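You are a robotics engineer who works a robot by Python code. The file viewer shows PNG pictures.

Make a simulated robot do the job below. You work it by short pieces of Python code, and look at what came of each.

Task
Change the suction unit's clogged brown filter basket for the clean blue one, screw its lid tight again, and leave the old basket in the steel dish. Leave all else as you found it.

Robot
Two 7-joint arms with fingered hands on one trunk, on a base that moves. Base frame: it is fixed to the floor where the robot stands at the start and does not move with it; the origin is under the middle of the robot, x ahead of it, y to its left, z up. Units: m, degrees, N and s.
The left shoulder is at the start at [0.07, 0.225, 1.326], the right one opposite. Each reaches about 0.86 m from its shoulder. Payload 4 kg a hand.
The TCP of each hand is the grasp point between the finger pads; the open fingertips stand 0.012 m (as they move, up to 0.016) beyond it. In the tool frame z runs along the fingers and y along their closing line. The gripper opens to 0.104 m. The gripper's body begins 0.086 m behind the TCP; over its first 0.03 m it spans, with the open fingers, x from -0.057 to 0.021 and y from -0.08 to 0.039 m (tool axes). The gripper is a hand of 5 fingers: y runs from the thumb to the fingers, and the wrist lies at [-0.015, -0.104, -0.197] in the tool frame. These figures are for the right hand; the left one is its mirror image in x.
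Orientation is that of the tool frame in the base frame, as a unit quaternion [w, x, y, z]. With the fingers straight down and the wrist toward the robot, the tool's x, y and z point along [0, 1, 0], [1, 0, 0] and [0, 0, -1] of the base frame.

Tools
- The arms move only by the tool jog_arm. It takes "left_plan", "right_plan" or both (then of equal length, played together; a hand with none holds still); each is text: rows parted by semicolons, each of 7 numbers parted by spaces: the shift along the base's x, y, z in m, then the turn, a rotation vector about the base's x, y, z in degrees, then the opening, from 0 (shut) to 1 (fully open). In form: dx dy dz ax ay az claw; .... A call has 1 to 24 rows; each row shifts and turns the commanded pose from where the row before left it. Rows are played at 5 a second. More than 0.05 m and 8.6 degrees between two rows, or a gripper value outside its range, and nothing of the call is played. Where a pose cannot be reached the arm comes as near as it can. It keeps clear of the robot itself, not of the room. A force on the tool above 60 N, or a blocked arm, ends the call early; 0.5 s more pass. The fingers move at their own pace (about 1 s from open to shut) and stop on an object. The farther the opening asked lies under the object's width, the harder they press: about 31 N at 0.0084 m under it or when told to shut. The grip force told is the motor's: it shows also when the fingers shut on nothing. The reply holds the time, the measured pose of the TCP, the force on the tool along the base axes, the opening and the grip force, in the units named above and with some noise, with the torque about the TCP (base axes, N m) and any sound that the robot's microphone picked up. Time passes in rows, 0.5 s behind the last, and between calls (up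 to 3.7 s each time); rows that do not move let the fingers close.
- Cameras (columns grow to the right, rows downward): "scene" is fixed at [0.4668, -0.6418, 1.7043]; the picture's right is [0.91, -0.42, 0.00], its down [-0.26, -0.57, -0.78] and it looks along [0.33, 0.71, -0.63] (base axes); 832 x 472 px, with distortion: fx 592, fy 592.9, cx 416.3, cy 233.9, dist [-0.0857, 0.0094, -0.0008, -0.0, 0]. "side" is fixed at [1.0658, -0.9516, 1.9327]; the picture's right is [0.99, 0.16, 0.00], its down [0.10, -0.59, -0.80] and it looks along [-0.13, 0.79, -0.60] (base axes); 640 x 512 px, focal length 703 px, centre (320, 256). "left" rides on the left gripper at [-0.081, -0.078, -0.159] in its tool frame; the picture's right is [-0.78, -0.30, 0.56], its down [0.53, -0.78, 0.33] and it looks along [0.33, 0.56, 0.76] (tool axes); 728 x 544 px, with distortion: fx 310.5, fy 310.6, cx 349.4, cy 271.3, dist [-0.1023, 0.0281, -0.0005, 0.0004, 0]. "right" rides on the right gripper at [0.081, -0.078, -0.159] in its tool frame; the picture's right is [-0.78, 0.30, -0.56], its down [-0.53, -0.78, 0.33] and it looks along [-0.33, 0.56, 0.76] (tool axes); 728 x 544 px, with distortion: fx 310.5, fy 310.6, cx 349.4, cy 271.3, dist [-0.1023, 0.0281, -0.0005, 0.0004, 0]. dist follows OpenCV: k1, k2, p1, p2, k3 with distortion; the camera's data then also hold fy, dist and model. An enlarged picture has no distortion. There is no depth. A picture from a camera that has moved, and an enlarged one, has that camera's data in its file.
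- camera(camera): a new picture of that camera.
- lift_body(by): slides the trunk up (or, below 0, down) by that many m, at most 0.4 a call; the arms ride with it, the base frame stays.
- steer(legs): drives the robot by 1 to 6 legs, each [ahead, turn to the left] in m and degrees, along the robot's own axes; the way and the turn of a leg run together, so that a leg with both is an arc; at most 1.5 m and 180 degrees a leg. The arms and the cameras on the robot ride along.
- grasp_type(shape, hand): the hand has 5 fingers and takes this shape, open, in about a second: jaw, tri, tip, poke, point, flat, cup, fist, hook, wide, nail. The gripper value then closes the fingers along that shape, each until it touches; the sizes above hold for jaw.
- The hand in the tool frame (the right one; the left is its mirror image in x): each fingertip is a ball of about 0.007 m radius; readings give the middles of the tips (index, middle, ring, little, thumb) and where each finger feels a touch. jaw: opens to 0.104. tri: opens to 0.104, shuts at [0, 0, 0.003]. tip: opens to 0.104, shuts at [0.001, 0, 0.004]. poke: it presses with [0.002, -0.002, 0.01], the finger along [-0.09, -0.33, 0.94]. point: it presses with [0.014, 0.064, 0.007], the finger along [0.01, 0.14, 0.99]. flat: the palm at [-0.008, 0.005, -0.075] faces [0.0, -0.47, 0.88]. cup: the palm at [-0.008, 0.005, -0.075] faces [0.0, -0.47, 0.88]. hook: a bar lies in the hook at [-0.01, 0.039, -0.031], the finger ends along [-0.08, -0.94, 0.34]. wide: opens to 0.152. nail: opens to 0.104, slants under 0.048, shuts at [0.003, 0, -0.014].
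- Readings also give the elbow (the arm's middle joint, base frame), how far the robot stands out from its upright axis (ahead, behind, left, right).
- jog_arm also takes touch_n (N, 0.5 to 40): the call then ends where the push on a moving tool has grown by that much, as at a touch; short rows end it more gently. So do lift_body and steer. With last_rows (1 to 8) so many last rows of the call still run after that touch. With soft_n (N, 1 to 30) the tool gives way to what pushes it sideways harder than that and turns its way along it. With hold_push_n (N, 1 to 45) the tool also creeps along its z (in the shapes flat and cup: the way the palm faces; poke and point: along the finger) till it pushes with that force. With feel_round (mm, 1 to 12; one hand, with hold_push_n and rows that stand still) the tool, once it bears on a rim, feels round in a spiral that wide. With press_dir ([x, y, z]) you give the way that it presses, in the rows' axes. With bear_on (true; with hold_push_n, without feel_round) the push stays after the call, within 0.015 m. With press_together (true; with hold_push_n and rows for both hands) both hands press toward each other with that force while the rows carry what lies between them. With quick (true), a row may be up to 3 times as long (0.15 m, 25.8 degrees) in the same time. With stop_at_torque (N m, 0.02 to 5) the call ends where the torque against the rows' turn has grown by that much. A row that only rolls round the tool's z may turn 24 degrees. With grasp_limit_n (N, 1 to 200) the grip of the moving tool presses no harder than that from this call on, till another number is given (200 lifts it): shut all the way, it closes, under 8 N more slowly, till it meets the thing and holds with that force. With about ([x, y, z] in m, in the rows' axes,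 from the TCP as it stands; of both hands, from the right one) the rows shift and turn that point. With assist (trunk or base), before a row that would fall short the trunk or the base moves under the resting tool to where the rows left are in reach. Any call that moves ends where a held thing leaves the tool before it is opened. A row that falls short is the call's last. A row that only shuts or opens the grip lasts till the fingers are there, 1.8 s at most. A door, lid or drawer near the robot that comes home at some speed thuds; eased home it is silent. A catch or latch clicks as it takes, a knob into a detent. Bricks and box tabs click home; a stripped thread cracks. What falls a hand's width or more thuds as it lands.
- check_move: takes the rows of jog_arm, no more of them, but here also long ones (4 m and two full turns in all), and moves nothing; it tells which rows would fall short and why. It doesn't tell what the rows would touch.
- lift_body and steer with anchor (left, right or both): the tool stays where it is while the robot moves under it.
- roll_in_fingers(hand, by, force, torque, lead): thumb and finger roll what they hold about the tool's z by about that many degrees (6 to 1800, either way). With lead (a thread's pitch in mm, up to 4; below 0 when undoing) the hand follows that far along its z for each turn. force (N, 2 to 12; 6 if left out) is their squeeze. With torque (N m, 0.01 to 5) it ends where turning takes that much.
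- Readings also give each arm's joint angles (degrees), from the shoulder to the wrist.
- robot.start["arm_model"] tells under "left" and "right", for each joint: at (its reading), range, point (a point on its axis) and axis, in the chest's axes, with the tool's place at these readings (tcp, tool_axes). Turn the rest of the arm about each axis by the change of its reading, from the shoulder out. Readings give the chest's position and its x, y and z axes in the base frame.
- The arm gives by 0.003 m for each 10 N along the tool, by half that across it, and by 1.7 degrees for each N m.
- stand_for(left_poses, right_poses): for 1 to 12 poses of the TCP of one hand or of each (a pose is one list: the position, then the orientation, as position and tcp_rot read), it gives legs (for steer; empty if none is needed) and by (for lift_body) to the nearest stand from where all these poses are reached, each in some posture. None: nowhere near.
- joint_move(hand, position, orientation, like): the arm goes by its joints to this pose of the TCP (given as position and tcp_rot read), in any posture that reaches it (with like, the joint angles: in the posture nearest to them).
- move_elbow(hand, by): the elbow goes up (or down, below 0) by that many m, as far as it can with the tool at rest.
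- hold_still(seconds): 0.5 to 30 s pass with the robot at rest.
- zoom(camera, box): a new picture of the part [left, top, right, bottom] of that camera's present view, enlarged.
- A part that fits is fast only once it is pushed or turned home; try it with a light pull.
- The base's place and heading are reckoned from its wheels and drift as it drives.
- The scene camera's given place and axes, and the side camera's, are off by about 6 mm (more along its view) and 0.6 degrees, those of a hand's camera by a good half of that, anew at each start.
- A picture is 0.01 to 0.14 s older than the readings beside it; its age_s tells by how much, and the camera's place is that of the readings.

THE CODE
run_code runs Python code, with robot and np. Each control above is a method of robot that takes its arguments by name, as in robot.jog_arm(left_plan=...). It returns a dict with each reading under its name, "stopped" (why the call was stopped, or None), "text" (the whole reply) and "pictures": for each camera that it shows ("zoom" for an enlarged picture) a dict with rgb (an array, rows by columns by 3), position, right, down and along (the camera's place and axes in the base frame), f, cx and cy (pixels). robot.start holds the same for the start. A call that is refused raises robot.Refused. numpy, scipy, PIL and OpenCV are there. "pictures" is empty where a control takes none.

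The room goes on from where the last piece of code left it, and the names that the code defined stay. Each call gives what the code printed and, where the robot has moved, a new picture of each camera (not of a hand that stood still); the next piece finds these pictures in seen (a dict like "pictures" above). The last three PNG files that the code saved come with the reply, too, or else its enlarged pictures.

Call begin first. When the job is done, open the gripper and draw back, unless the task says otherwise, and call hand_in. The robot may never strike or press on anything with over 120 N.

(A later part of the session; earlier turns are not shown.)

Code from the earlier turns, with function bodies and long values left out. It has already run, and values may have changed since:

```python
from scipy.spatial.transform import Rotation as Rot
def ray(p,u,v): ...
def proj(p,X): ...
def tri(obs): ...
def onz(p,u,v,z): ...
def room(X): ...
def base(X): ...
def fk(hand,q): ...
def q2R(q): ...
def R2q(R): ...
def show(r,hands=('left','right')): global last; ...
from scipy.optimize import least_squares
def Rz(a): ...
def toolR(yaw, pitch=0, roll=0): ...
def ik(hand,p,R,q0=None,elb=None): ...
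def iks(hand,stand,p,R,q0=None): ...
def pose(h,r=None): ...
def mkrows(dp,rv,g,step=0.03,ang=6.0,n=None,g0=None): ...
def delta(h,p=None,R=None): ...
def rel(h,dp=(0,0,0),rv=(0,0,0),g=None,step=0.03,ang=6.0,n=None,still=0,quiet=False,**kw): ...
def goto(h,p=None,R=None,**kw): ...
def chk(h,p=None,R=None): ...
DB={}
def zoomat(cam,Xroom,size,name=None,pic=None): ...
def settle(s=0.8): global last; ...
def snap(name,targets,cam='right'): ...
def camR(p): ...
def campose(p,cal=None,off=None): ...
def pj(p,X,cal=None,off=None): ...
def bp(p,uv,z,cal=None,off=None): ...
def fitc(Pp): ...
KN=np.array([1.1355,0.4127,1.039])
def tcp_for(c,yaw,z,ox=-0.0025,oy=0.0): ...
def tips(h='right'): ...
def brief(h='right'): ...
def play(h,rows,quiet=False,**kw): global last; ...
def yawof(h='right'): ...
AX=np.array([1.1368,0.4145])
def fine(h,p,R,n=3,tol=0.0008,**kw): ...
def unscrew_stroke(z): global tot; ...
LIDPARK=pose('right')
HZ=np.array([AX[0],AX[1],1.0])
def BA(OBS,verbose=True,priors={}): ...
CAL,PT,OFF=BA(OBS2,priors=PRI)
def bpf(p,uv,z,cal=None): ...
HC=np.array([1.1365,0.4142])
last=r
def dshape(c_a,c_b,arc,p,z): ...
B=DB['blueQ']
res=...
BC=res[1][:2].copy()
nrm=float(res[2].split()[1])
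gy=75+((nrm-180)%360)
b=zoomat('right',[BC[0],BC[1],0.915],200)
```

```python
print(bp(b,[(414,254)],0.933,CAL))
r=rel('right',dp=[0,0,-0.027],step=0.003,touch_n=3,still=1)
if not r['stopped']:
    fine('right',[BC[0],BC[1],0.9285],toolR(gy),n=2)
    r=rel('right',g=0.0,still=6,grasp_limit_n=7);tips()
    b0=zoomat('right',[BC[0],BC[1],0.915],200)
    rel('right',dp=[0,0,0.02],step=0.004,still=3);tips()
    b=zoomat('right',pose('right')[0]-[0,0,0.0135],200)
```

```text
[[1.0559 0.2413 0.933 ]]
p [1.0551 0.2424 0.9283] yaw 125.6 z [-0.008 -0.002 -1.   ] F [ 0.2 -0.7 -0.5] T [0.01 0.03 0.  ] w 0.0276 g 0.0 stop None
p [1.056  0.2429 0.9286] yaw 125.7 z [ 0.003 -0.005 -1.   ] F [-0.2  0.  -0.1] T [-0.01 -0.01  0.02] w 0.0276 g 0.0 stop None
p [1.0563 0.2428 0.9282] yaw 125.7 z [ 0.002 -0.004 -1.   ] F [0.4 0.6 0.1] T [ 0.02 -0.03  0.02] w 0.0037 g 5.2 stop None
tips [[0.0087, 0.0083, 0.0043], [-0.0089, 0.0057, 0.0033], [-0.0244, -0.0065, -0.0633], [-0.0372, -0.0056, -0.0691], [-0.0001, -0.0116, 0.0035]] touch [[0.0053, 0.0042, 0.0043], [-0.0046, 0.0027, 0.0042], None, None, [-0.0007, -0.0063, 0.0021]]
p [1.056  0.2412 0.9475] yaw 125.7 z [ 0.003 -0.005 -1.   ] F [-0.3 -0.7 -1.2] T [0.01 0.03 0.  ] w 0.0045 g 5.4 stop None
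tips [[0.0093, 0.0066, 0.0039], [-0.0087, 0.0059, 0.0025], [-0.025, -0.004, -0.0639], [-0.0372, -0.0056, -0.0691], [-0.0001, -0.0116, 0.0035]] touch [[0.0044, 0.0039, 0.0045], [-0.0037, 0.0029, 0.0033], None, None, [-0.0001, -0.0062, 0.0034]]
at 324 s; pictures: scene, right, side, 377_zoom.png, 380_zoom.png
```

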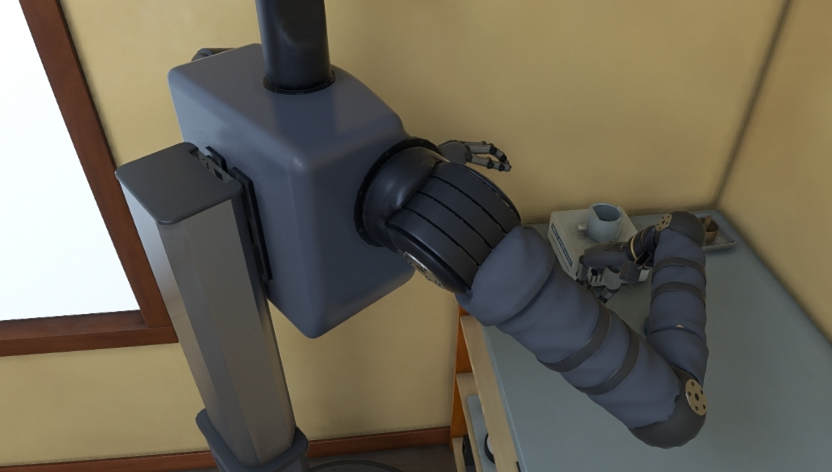

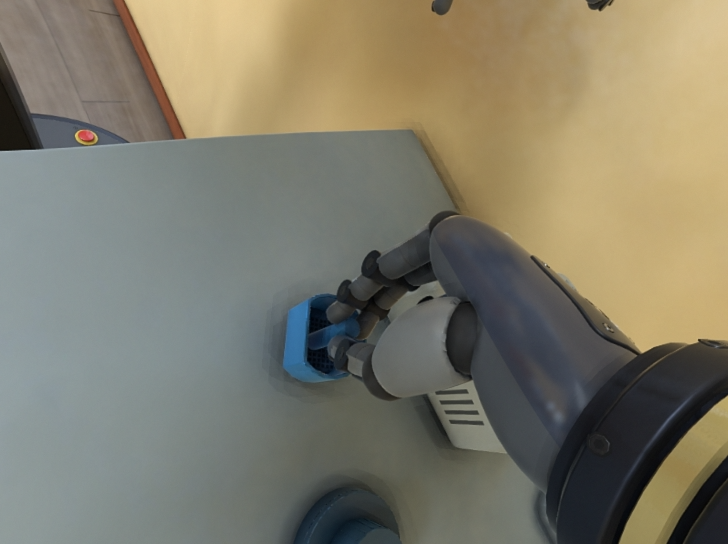

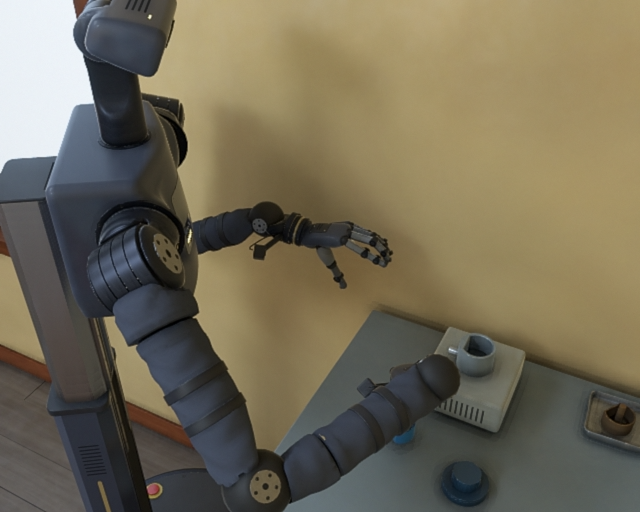

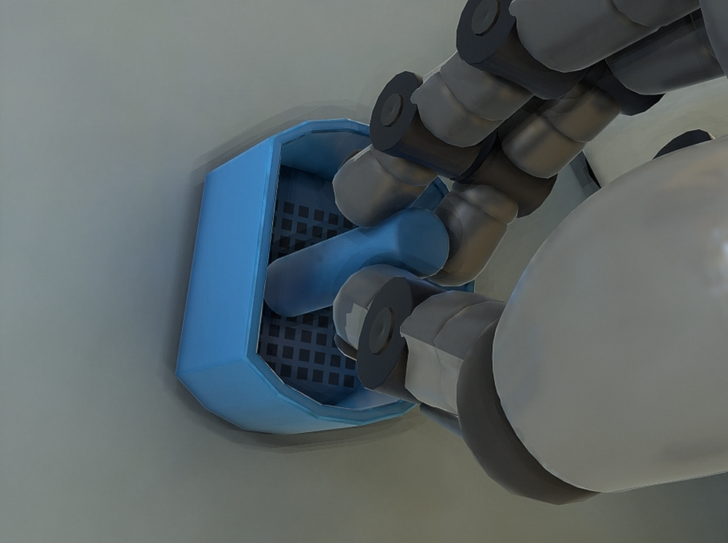

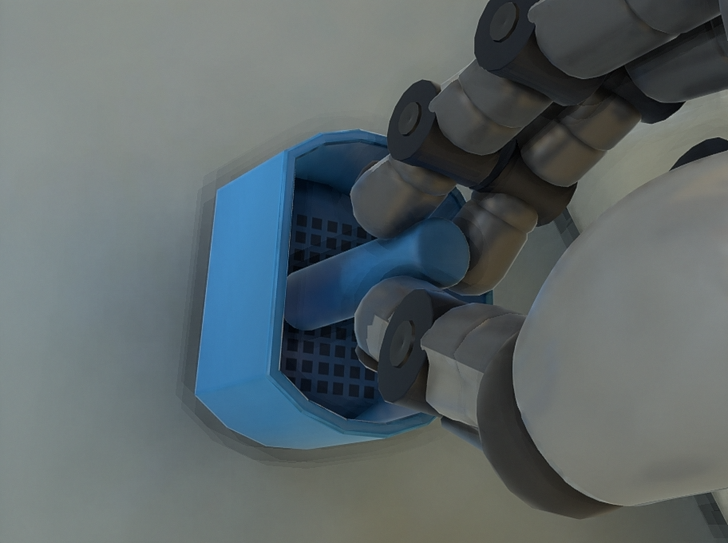

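```python
rel('right',dp=[0,0,0.13],step=0.015,quiet=True)
goto('right',[HC[0],HC[1],1.078],toolR(73),step=0.015,ang=4.5);tips()
fine('right',[HC[0],HC[1],1.072],toolR(73),n=2)
a=zoomat('left',KN+[0,0,0.0],150);b=zoomat('right',pose('right')[0]-[0,0,0.045],190);tips()
```

```text
p [1.1359 0.416  1.0781] yaw 73.1 z [-0.     0.004 -1.   ] F [-0.5  0.3 -0.5] T [ 0.02 -0.03  0.03] w 0.0024 g 4.7 stop None
tips [[0.0092, 0.0069, 0.0041], [-0.0094, 0.0056, 0.0037], [-0.025, -0.004, -0.0639], [-0.0372, -0.0056, -0.0691], [-0.0007, -0.0122, 0.0027]] touch [[0.0051, 0.0042, 0.0038], [-0.0037, 0.003, 0.004], None, None, [0.0001, -0.006, 0.0027]]
p [1.1365 0.4147 1.0716] yaw 73.0 z [-0.006  0.004 -1.   ] F [ 0.4  0.  -0.5] T [ 0.   -0.01  0.03] w 0.0024 g 5.1 stop None
tips [[0.0092, 0.0069, 0.0041], [-0.0094, 0.0056, 0.0037], [-0.025, -0.004, -0.0639], [-0.0372, -0.0056, -0.0691], [-0.0007, -0.0122, 0.0027]] touch [[0.0054, 0.004, 0.0042], [-0.004, 0.0025, 0.0041], None, None, [-0.0005, -0.0058, 0.0023]]
at 331 s; pictures: scene, right, side, 387_zoom.png, 389_zoom.png
```

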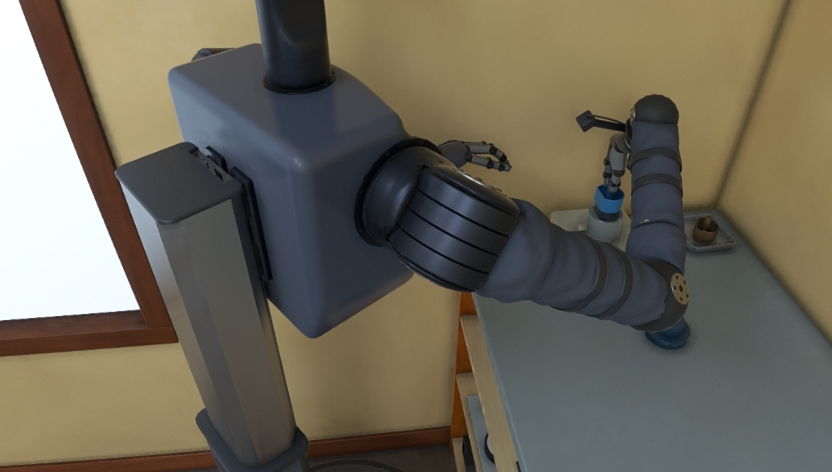

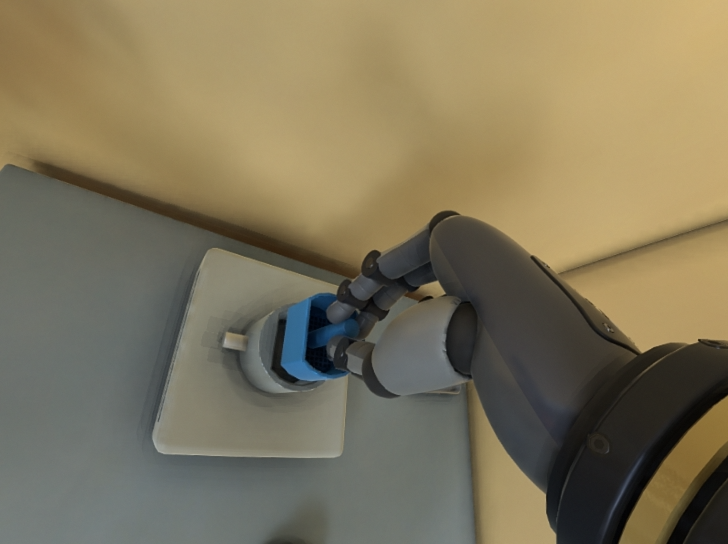

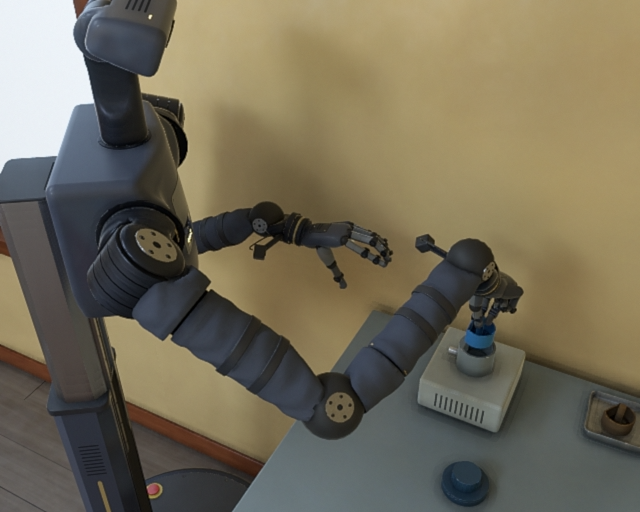

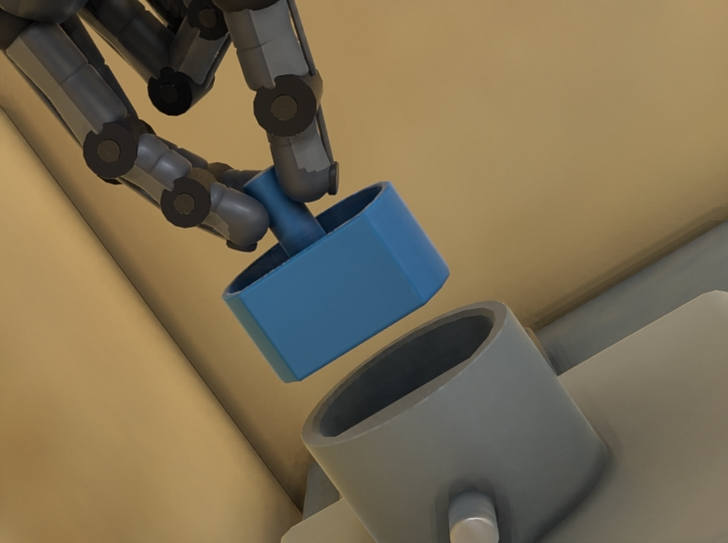

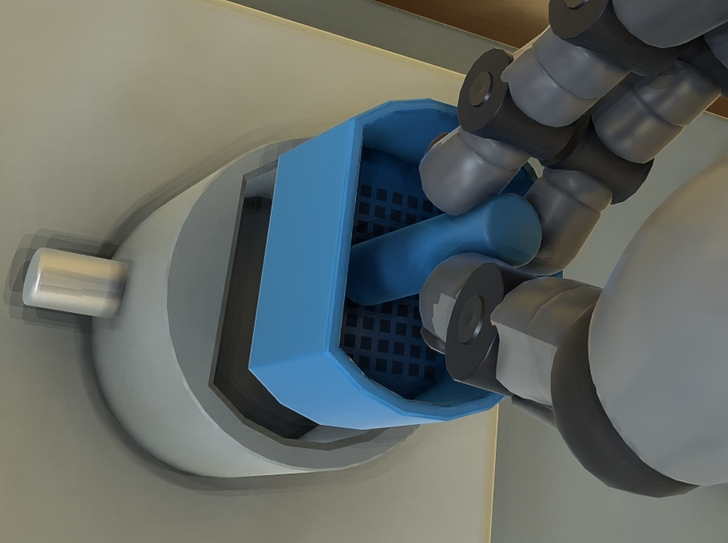

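```python
MODEL=np.array([[-0.0194,0.0197,0.030],[-0.0194,-0.0197,0.030],[-0.0194,0.0197,0],[-0.0194,-0.0197,0],[0,0,0.052]])
def fitb(p,uv,x0,idx=range(5),model=MODEL):
    idx=list(idx)
    def f(x):
        X=Rot.from_rotvec(x[3:]).apply(model[idx])+x[:3]
        return np.r_[(pj(p,X,CAL)-np.array(uv)).ravel()/1.5,(x[2]-x0[2])/0.001]
    s=least_squares(f,np.r_[x0,0,0,0],x_scale=1e-3)
    sd=np.sqrt(np.diag(np.linalg.inv(s.jac.T@s.jac)))
    print('bottom centre',s.x[:3],'rot deg',np.degrees(s.x[3:]).round(1),'res',s.fun.round(1),'sd',sd[:3],np.degrees(sd[3:]).round(1))
    return s.x
p,R=pose('right')
x=fitb(b,[(357,116),(328,350),(279,155),(249,369),(515,229)],p-[0,0,0.0473])
Hc=bp(b,[(243,174),(208,385)],1.007,CAL);print(Hc,Hc.mean(0)+[0.0215,0,0],np.degrees(np.arctan2(*(Hc[0]-Hc[1])[[1,0]]))-90)
# check of the method on the basket as it stood on the counter
fitb(b0,[(274,138),(246,357),(206,176),(176,370),(424,243)],np.array([1.056,0.242,0.881]))
```

```text
bottom centre [1.1343 0.4131 1.0245] rot deg [0.3 2.6 0.2] res [-0.6  0.5 -0.   0.5  0.5  0.6 -0.4 -1.   0.6 -0.5  0.2] sd [0.0003 0.0003 0.0007] [0.4 0.5 0.5]
[[1.1146 0.4334 1.007 ]
 [1.1145 0.3918 1.007 ]] [1.136  0.4126 1.007 ] -0.12011907902963515
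bottom centre [1.0541 0.2433 0.8797] rot deg [ 0.   0.8 52.5] res [ 0.6 -0.7  0.1  0.4  0.4 -1.5 -0.3  1.8 -0.6 -0.3 -1.3] sd [0.0003 0.0004 0.0008] [0.5 0.5 0.5]
at 331 s; pictures: none, as the robot has not moved
```

```python
rel('right',dp=[0.0002,-0.0003,-0.013],rv=[0,-2.0,0],step=0.003,still=2,touch_n=2.5);tips()
a=zoomat('left',KN-[0,0,0.015],130);b=zoomat('right',pose('right')[0]-[0,0,0.04],180)
```

```text
p [1.1372 0.4128 1.0597] yaw 73.1 z [ 0.032 -0.002 -0.999] F [ 0.4  0.3 -0.7] T [-0.   -0.02  0.  ] w 0.0024 g 5.1 stop None
tips [[0.0086, 0.0077, 0.0038], [-0.0094, 0.0056, 0.0037], [-0.025, -0.004, -0.0639], [-0.0372, -0.0056, -0.0691], [0.0011, -0.0116, 0.0035]] touch [[0.0045, 0.0039, 0.004], [-0.0037, 0.0027, 0.0032], None, None, [0.0012, -0.006, 0.0023]]
at 332 s; pictures: scene, right, side, 393_zoom.png, 395_zoom.png
```

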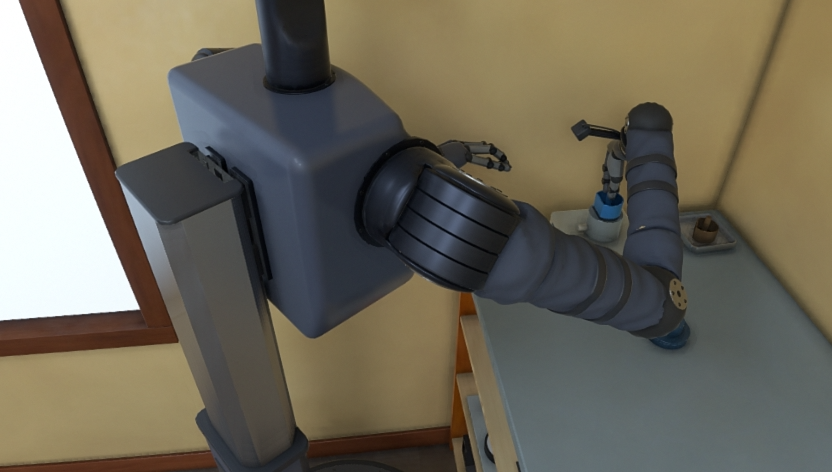

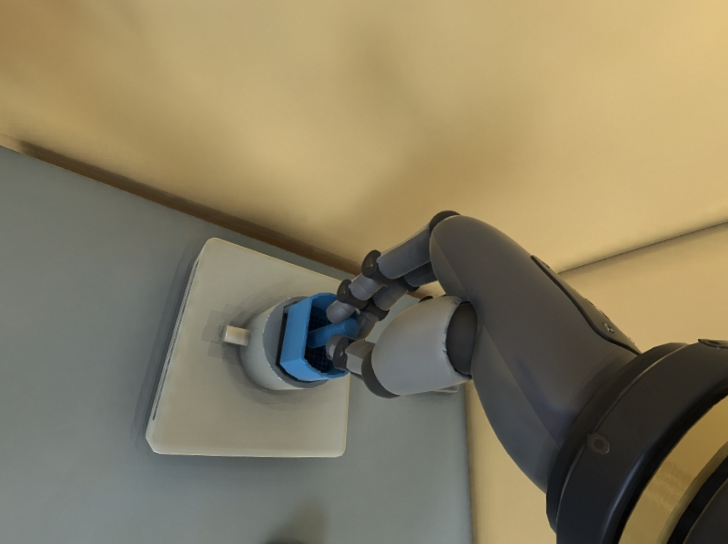

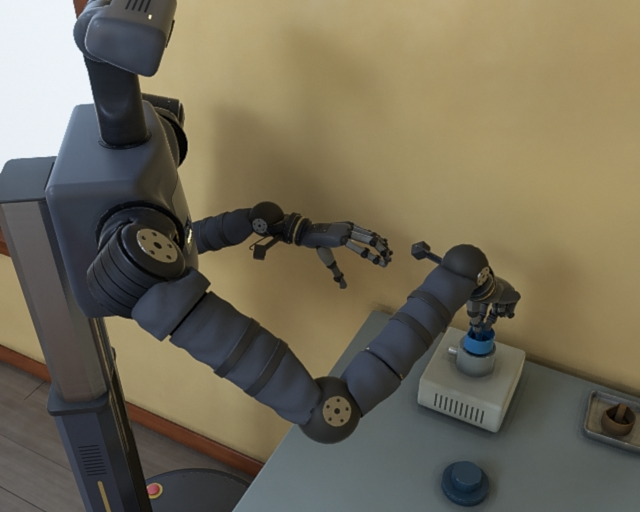

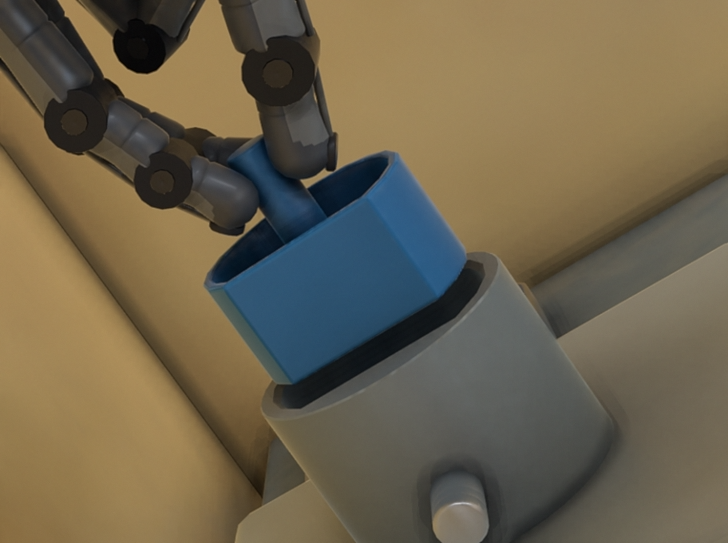

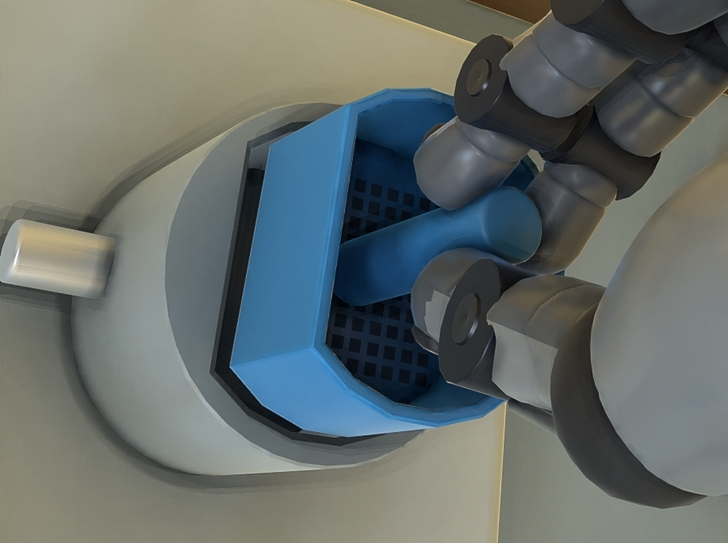

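```python
p,R=pose('right')
x=fitb(b,[(351,105),(314,347),(270,146),(230,367),(514,225)],p-[0,0,0.0473])
Hc=bp(b,[(247,141),(209,373)],1.007,CAL);hc=Hc.mean(0)+[0.0215,0,0];hy=np.degrees(np.arctan2(*(Hc[0]-Hc[1])[[1,0]]))-90;print(hc,hy)
e=hc[:2]-x[:2];ey=hy-np.degrees(x[5]);print(e,ey)
if np.linalg.norm(e)<0.003 and abs(ey)<5:
    rel('right',dp=[e[0],e[1],-0.001],rv=[0,0,ey],still=2)
    r=rel('right',dp=[0,0,-0.014],step=0.001,touch_n=2);tips()
a=zoomat('left',KN-[0,0,0.015],130);b=zoomat('right',pose('right')[0]-[0,0,0.03],180)
```

```text
bottom centre [1.1364 0.4124 1.0116] rot deg [-0.1  0.5 -1.8] res [-0.1 -0.4 -0.4  0.7  0.2  0.2 -0.1 -0.2  0.5 -0.4 -0.8] sd [0.0003 0.0003 0.0007] [0.4 0.4 0.4]
[1.1364 0.4134 1.007 ] -0.11872116618532402
[-0.      0.0009] 1.7007067012703225
p [1.1366 0.4138 1.0577] yaw 74.4 z [ 0.03  -0.001 -1.   ] F [-0.3 -0.4  0.5] T [-0.04  0.02  0.03] w 0.0024 g 4.4 stop None
p [1.1365 0.4149 1.0434] yaw 74.4 z [ 0.03  -0.001 -1.   ] F [-0.5  0.  -1. ] T [-0.05 -0.02 -0.01] w 0.0024 g 5.0 stop None
tips [[0.0086, 0.0077, 0.0038], [-0.0094, 0.0056, 0.0037], [-0.025, -0.004, -0.0639], [-0.0372, -0.0056, -0.0691], [-0.0003, -0.0109, 0.0022]] touch [[0.0044, 0.0039, 0.0043], [-0.0043, 0.0029, 0.0044], None, None, [-0.0003, -0.0059, 0.0028]]
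at 336 s; pictures: scene, right, side, 400_zoom.png, 402_zoom.png
```

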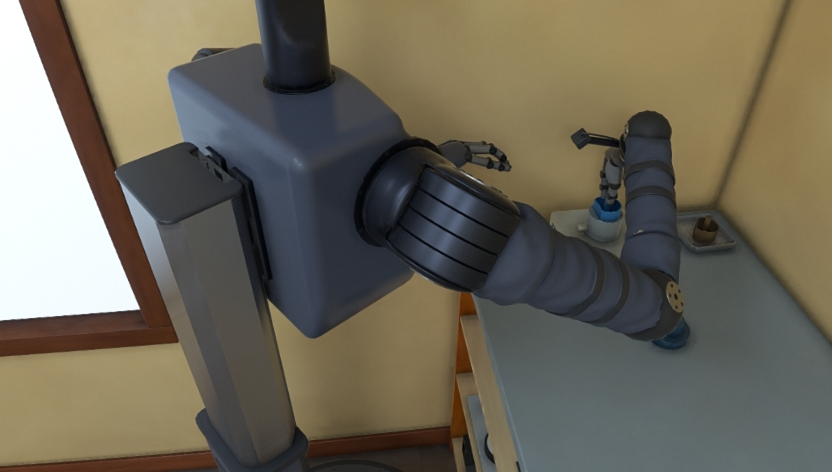

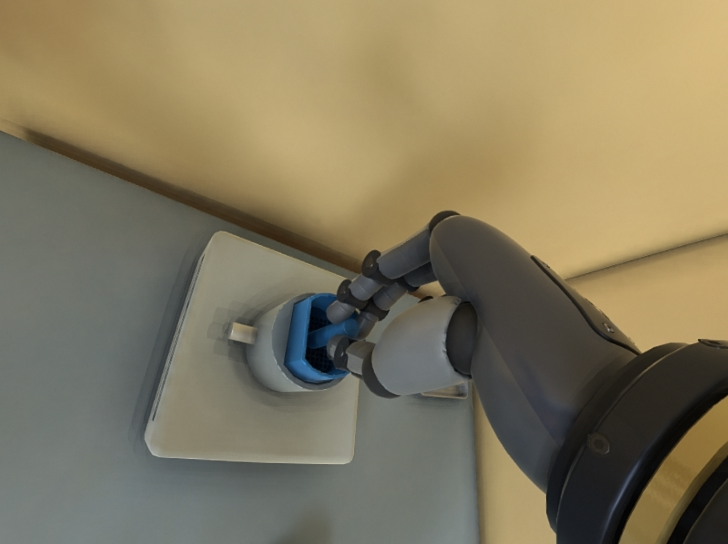

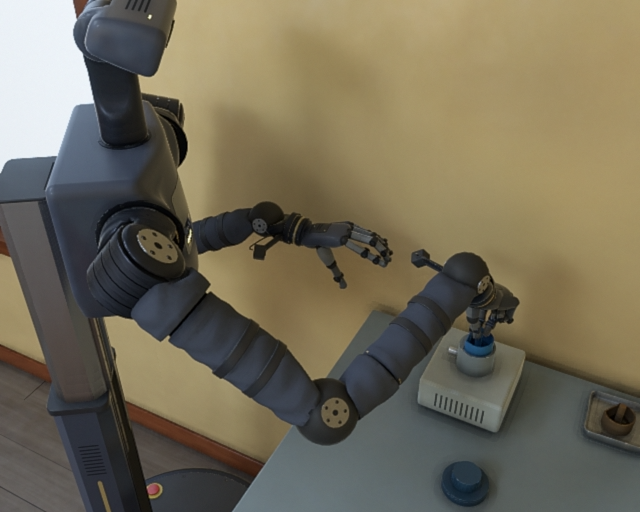

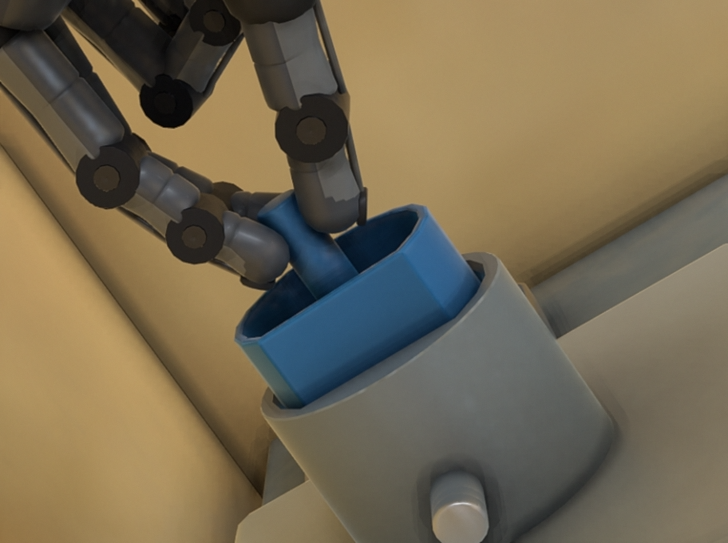

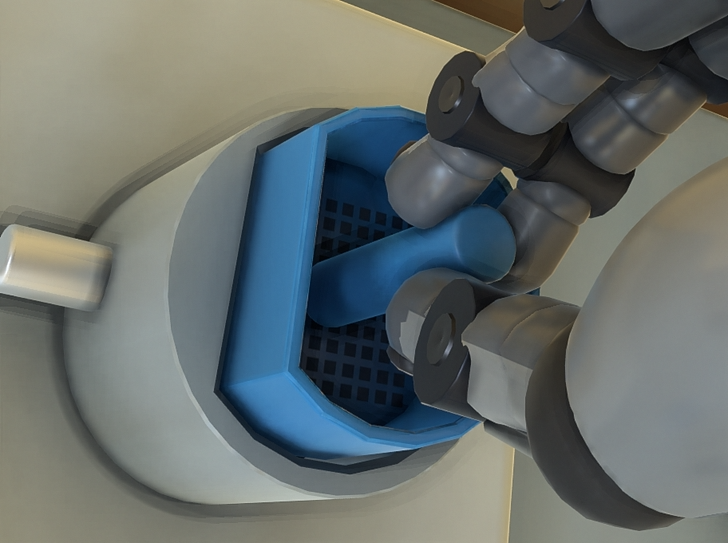

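```python
r=rel('right',dp=[0,-0.0007,-0.018],step=0.0015,touch_n=2.5);tips()
if not r['stopped']:
    r=rel('right',dp=[0,0,-0.013],step=0.0008,touch_n=2);tips()
a=zoomat('left',KN-[0,0,0.03],140);b=zoomat('right',HZ,200)
```

```text
p [1.1373 0.4141 1.0249] yaw 74.4 z [ 0.03  -0.001 -1.   ] F [ 0.3  0.2 -0.4] T [ 0.   -0.01  0.01] w 0.0024 g 5.5 stop None
tips [[0.0086, 0.0077, 0.0038], [-0.0094, 0.0056, 0.0037], [-0.025, -0.004, -0.0639], [-0.0372, -0.0056, -0.0691], [-0.0003, -0.0109, 0.0022]] touch [[0.0045, 0.0046, 0.0037], [-0.0048, 0.0022, 0.0033], None, None, [-0.0004, -0.006, 0.0039]]
  >> ["stopped in row 15 (right hand): the force on the tool changed by as much as was asked; the commanded pose now lies on the row's line, as far along as the tool got"]
p [1.1358 0.4133 1.0161] yaw 74.4 z [ 0.03  -0.001 -1.   ] F [-0.4 -0.8  0.2] T [-0.01  0.02  0.04] w 0.0043 g 5.9 stop stopped in row 15 (right hand): the force on the tool changed by as much as was asked; the commanded pose now lies on the row's line, as far along as the tool got
tips [[0.0087, 0.0073, 0.0046], [-0.0094, 0.0056, 0.0037], [-0.0254, -0.0053, -0.0645], [-0.0374, -0.0065, -0.0702], [0.0, -0.0109, 0.0019]] touch [[0.0049, 0.004, 0.0044], [-0.0041, 0.0036, 0.0028], None, None, [0.0002, -0.0059, 0.0033]]
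at 343 s; pictures: scene, right, side, 407_zoom.png, 409_zoom.png
```

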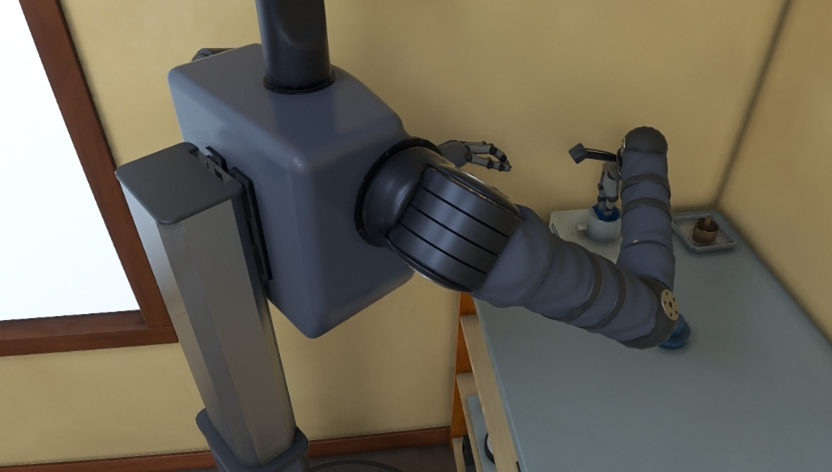

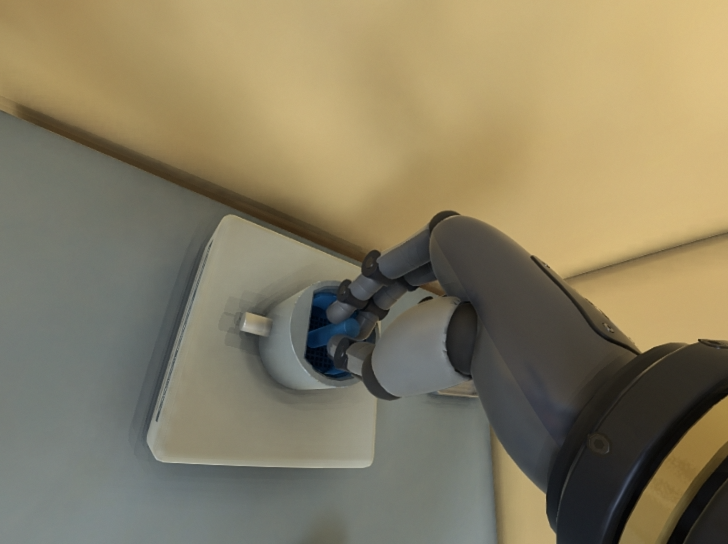

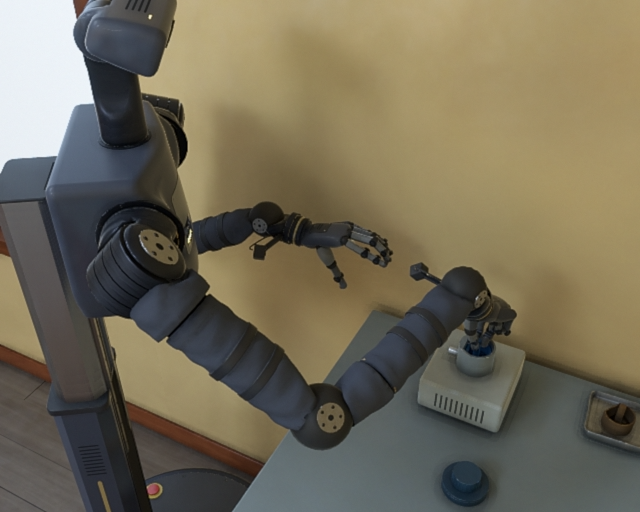

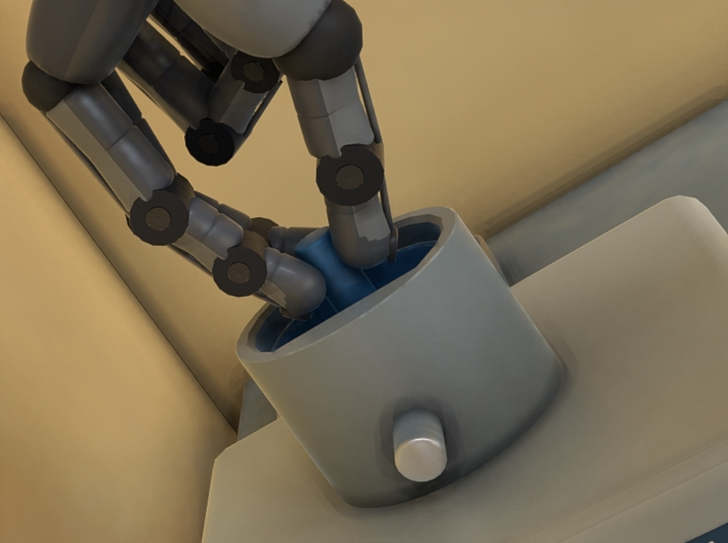

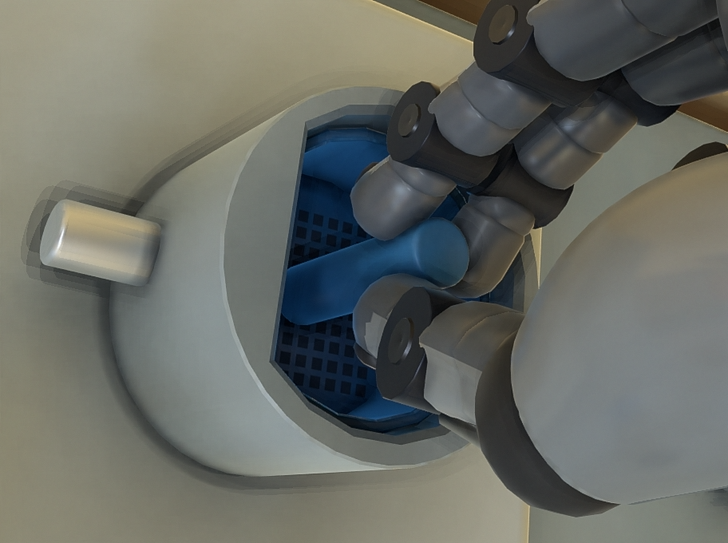

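```python
rel('right',g=0.17,still=3);tips()
rel('right',dp=[0,0,0.04],step=0.005,quiet=True,touch_n=4)
goto('right',[AX[0],AX[1],1.06],toolR(100),g=0.5,step=0.025);snap('R',{'h':(HZ,200)})
goto('right',[1.19,0.35,1.07],toolR(50),step=0.025);snap('S',{'h':(HZ,200)})
a=zoomat('left',KN-[0,0,0.03],140,'Lseat')
```

```text
p [1.1358 0.4132 1.0162] yaw 74.4 z [ 0.03  -0.001 -1.   ] F [-0.7 -0.9 -0.8] T [-0.03 -0.02  0.  ] w 0.0187 g 0.1 stop None
tips [[0.0076, 0.0165, 0.0041], [-0.0087, 0.016, 0.0037], [-0.025, -0.0073, -0.0561], [-0.0361, -0.0086, -0.0618], [-0.0001, -0.0173, 0.0035]] touch None
p [1.1355 0.416  1.0589] yaw 100.1 z [-0.     0.008 -1.   ] F [0.6 0.3 0. ] T [0.03 0.01 0.02] w 0.0511 g 0.2 stop None
R cam in tool [ 0.08   -0.0787 -0.1588]
p [1.1897 0.3501 1.0723] yaw 50.0 z [-0.007 -0.005 -1.   ] F [ 0.3 -0.1 -0.6] T [-0.02 -0.04  0.02] w 0.0511 g 0.1 stop None
S cam in tool [ 0.0814 -0.0789 -0.1576]
at 352 s; pictures: scene, right, side, 416_zoom.png, 420_zoom.png, 422_zoom.png
```

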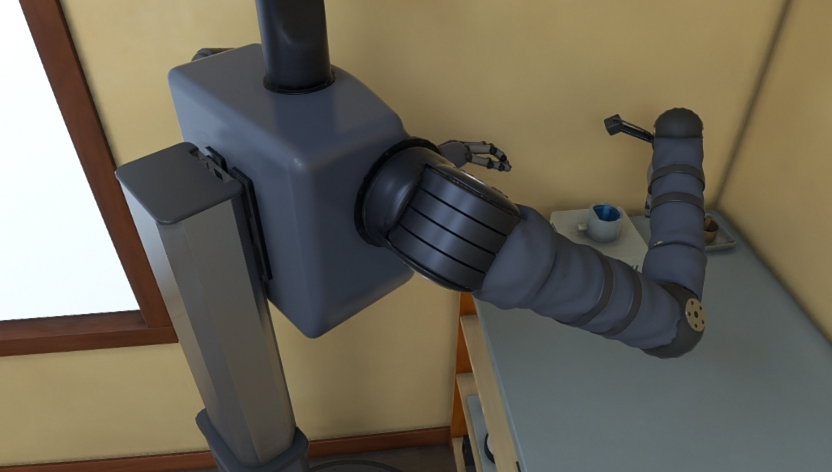

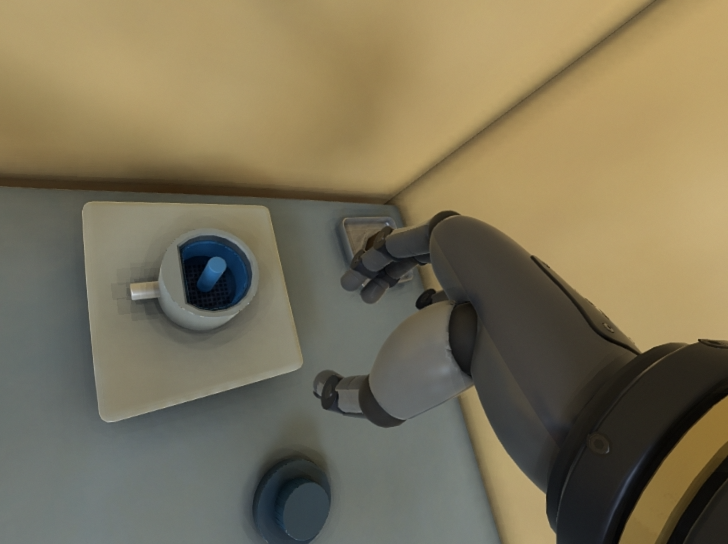

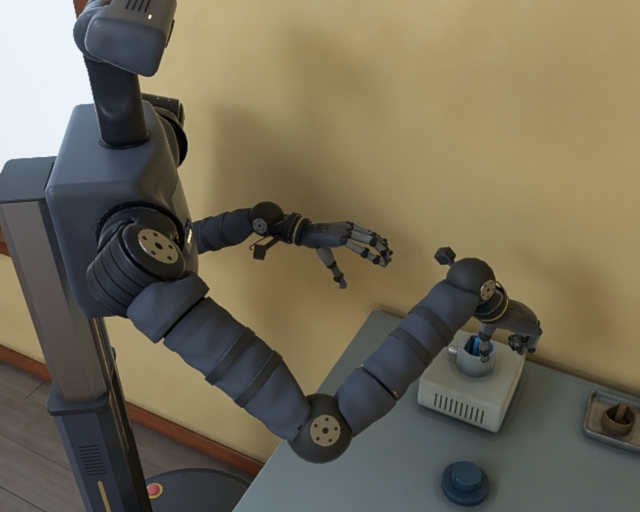

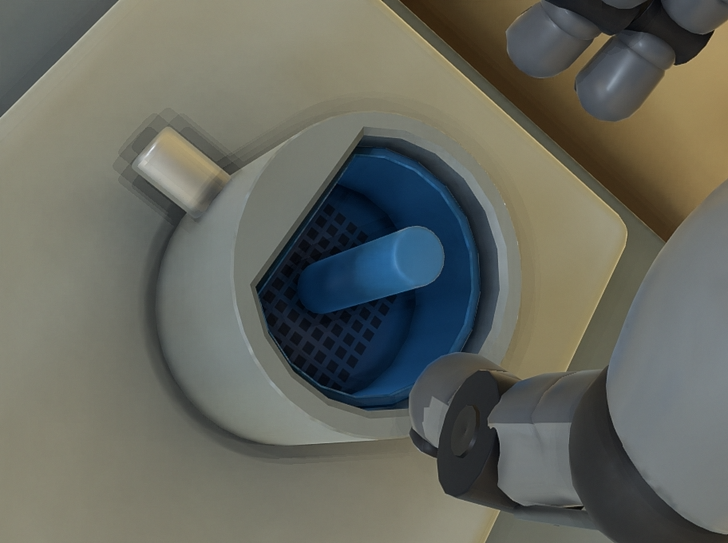

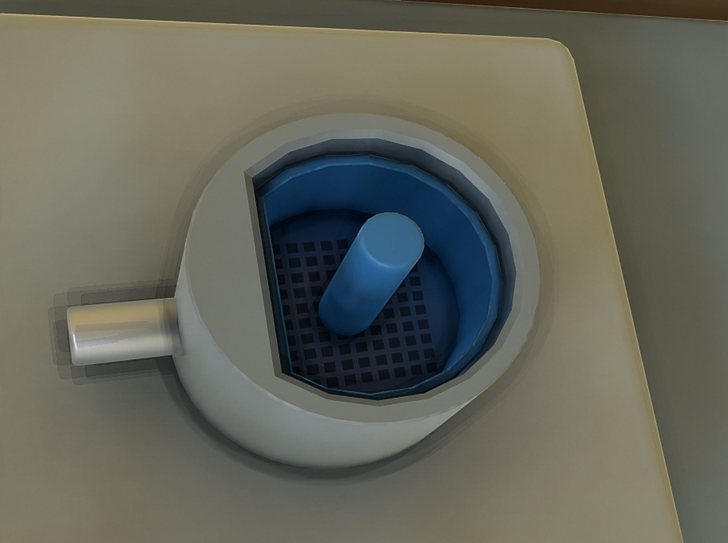

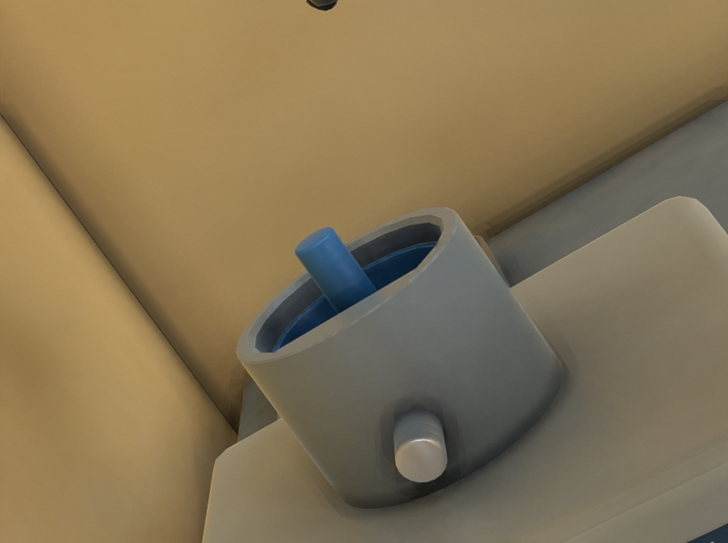

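```python
LP=LIDPARK[0]
goto('right',[LP[0],LP[1],1.03],toolR(90),g=0.65,step=0.025,quiet=True)
fine('right',[LP[0],LP[1],0.96],toolR(120),step=0.02)
snap('T',{'lid':([LP[0],LP[1],0.91],200)});show(last,('right',))
```

```text
p [1.1992 0.1989 0.9598] yaw 120.2 z [-0.001 -0.003 -1.   ] F [-0.1 -0.3  0.3] T [-0.03 -0.02  0.02] w 0.0666 g 0.1 stop None
T cam in tool [ 0.0811 -0.0779 -0.1582]
t 357.3 stopped None base [0.5675, -0.0529, 16.5] out [0.629, 0.27, 0.355, 0.507] chest z 1.336
right room [1.1991 0.1987 0.9599] y [-0.503  0.864 -0.002] z [-0.001 -0.003 -1.   ] F [-0.1  0.2  0.2] T [ 0.   -0.01 -0.01] w 0.0666 g 0.1
   q [43.3, 40.3, -32.8, 63.0, 86.6, -86.1, -81.3] elbow [ 1.0141 -0.0691  1.1579]
at 357 s; pictures: scene, right, side, 429_zoom.png
```

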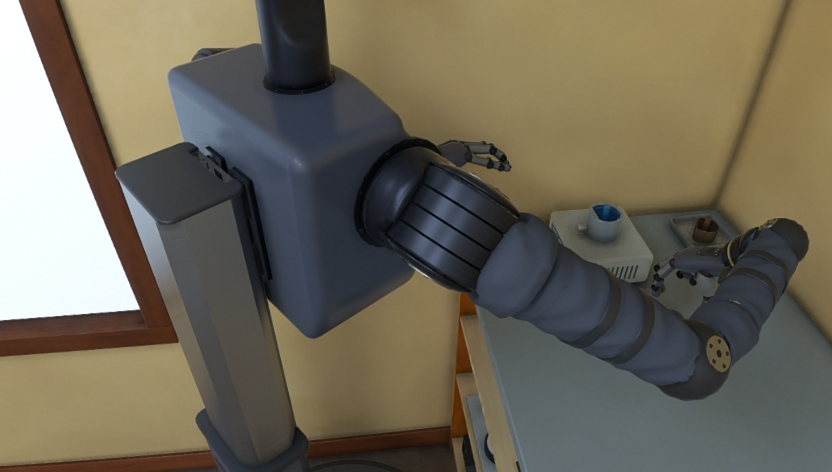

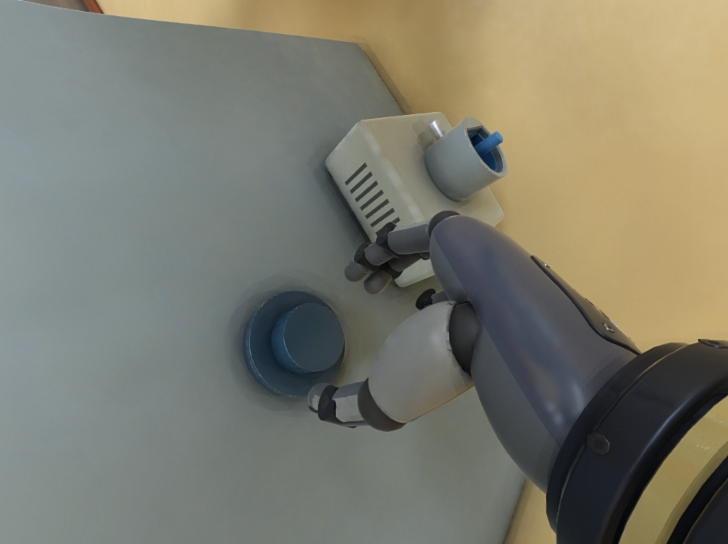

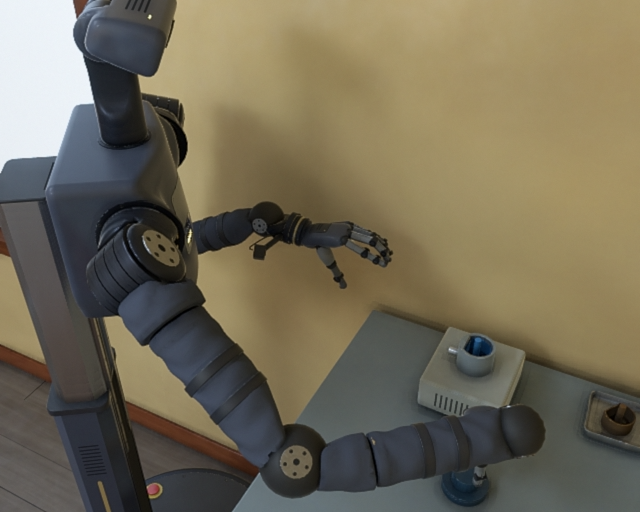

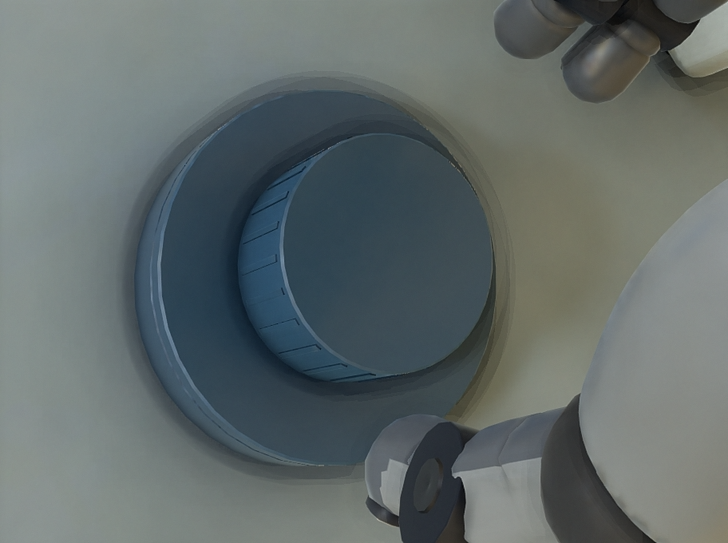

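```python
for z in (0.917,0.920,0.923):
    print(z,fitc(bp(DB['lidT'],[(282,250),(320,152),(380,133),(450,162),(494,260),(460,346),(393,376),(310,327)],z,CAL)))
LC=fitc(bp(DB['lidT'],[(282,250),(320,152),(380,133),(450,162),(494,260),(460,346),(393,376),(310,327)],0.920,CAL))[:2]
print(LC)
fine('right',[LC[0],LC[1],0.935],toolR(120),n=2,step=0.012)
r=rel('right',dp=[0,0,-0.0235],step=0.003,touch_n=3,still=1)
fine('right',[LC[0],LC[1],0.9115],toolR(120),n=2)
rel('right',g=0.0,still=5,grasp_limit_n=10);tips()
rel('right',g=0.0,still=3,grasp_limit_n=22);tips()
b0=zoomat('right',pose('right')[0],260)
rel('right',dp=[0,0,0.03],step=0.006,still=2);tips()
b=zoomat('right',pose('right')[0],260)
```

```text
0.917 [1.1975 0.2018 0.0244 0.0003]
0.92 [1.1971 0.2002 0.024  0.0003]
0.923 [1.1966 0.1986 0.0236 0.0003]
[1.1971 0.2002]
p [1.1982 0.1998 0.9359] yaw 119.7 z [ 0.     0.004 -1.   ] F [0.3 0.9 0.5] T [-0.    0.04 -0.01] w 0.0666 g 0.1 stop None
p [1.1984 0.2017 0.911 ] yaw 119.7 z [ 0.     0.004 -1.   ] F [ 0.5  0.2 -0.2] T [-0.02 -0.02  0.02] w 0.0666 g 0.1 stop None
p [1.1968 0.2017 0.9112] yaw 120.3 z [ 0.002 -0.005 -1.   ] F [ 0.7  0.  -0.5] T [-0.04 -0.01  0.01] w 0.0666 g 0.0 stop None
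p [1.1969 0.2018 0.9112] yaw 120.3 z [ 0.002 -0.005 -1.   ] F [ 0.  -0.3 -0.6] T [-0.01 -0.03  0.01] w 0.0406 g 9.6 stop None
tips [[0.0091, 0.0282, 0.0038], [-0.0089, 0.0265, 0.0041], [-0.0253, -0.0065, -0.0622], [-0.0354, -0.0077, -0.0678], [0.0005, -0.0285, 0.0034]] touch [[0.0074, 0.023, 0.0039], [-0.0073, 0.0221, 0.0039], None, None, [0.0004, -0.024, 0.003]]
p [1.197  0.2017 0.911 ] yaw 120.3 z [ 0.002 -0.005 -1.   ] F [0.2 0.3 0.2] T [-0.02 -0.01 -0.01] w 0.0375 g 21.6 stop None
tips [[0.0091, 0.0282, 0.0038], [-0.009, 0.0263, 0.0042], [-0.0242, -0.0041, -0.0648], [-0.0366, -0.0059, -0.0706], [0.0003, -0.0284, 0.0032]] touch [[0.0075, 0.024, 0.0038], [-0.0073, 0.0217, 0.0034], None, None, [0.0013, -0.0248, 0.0024]]
p [1.1983 0.202  0.941 ] yaw 120.3 z [ 0.002 -0.005 -1.   ] F [-0.3  0.5 -0.7] T [ 0.02 -0.    0.02] w 0.0371 g 22.5 stop None
tips [[0.0091, 0.0282, 0.0038], [-0.009, 0.0263, 0.0042], [-0.0242, -0.0041, -0.0648], [-0.0366, -0.0059, -0.0706], [0.0003, -0.0284, 0.0032]] touch [[0.0086, 0.0237, 0.0041], [-0.0073, 0.0217, 0.0047], None, None, [0.0013, -0.0239, 0.0031]]
at 367 s; pictures: scene, right, side, 439_zoom.png, 442_zoom.png
```

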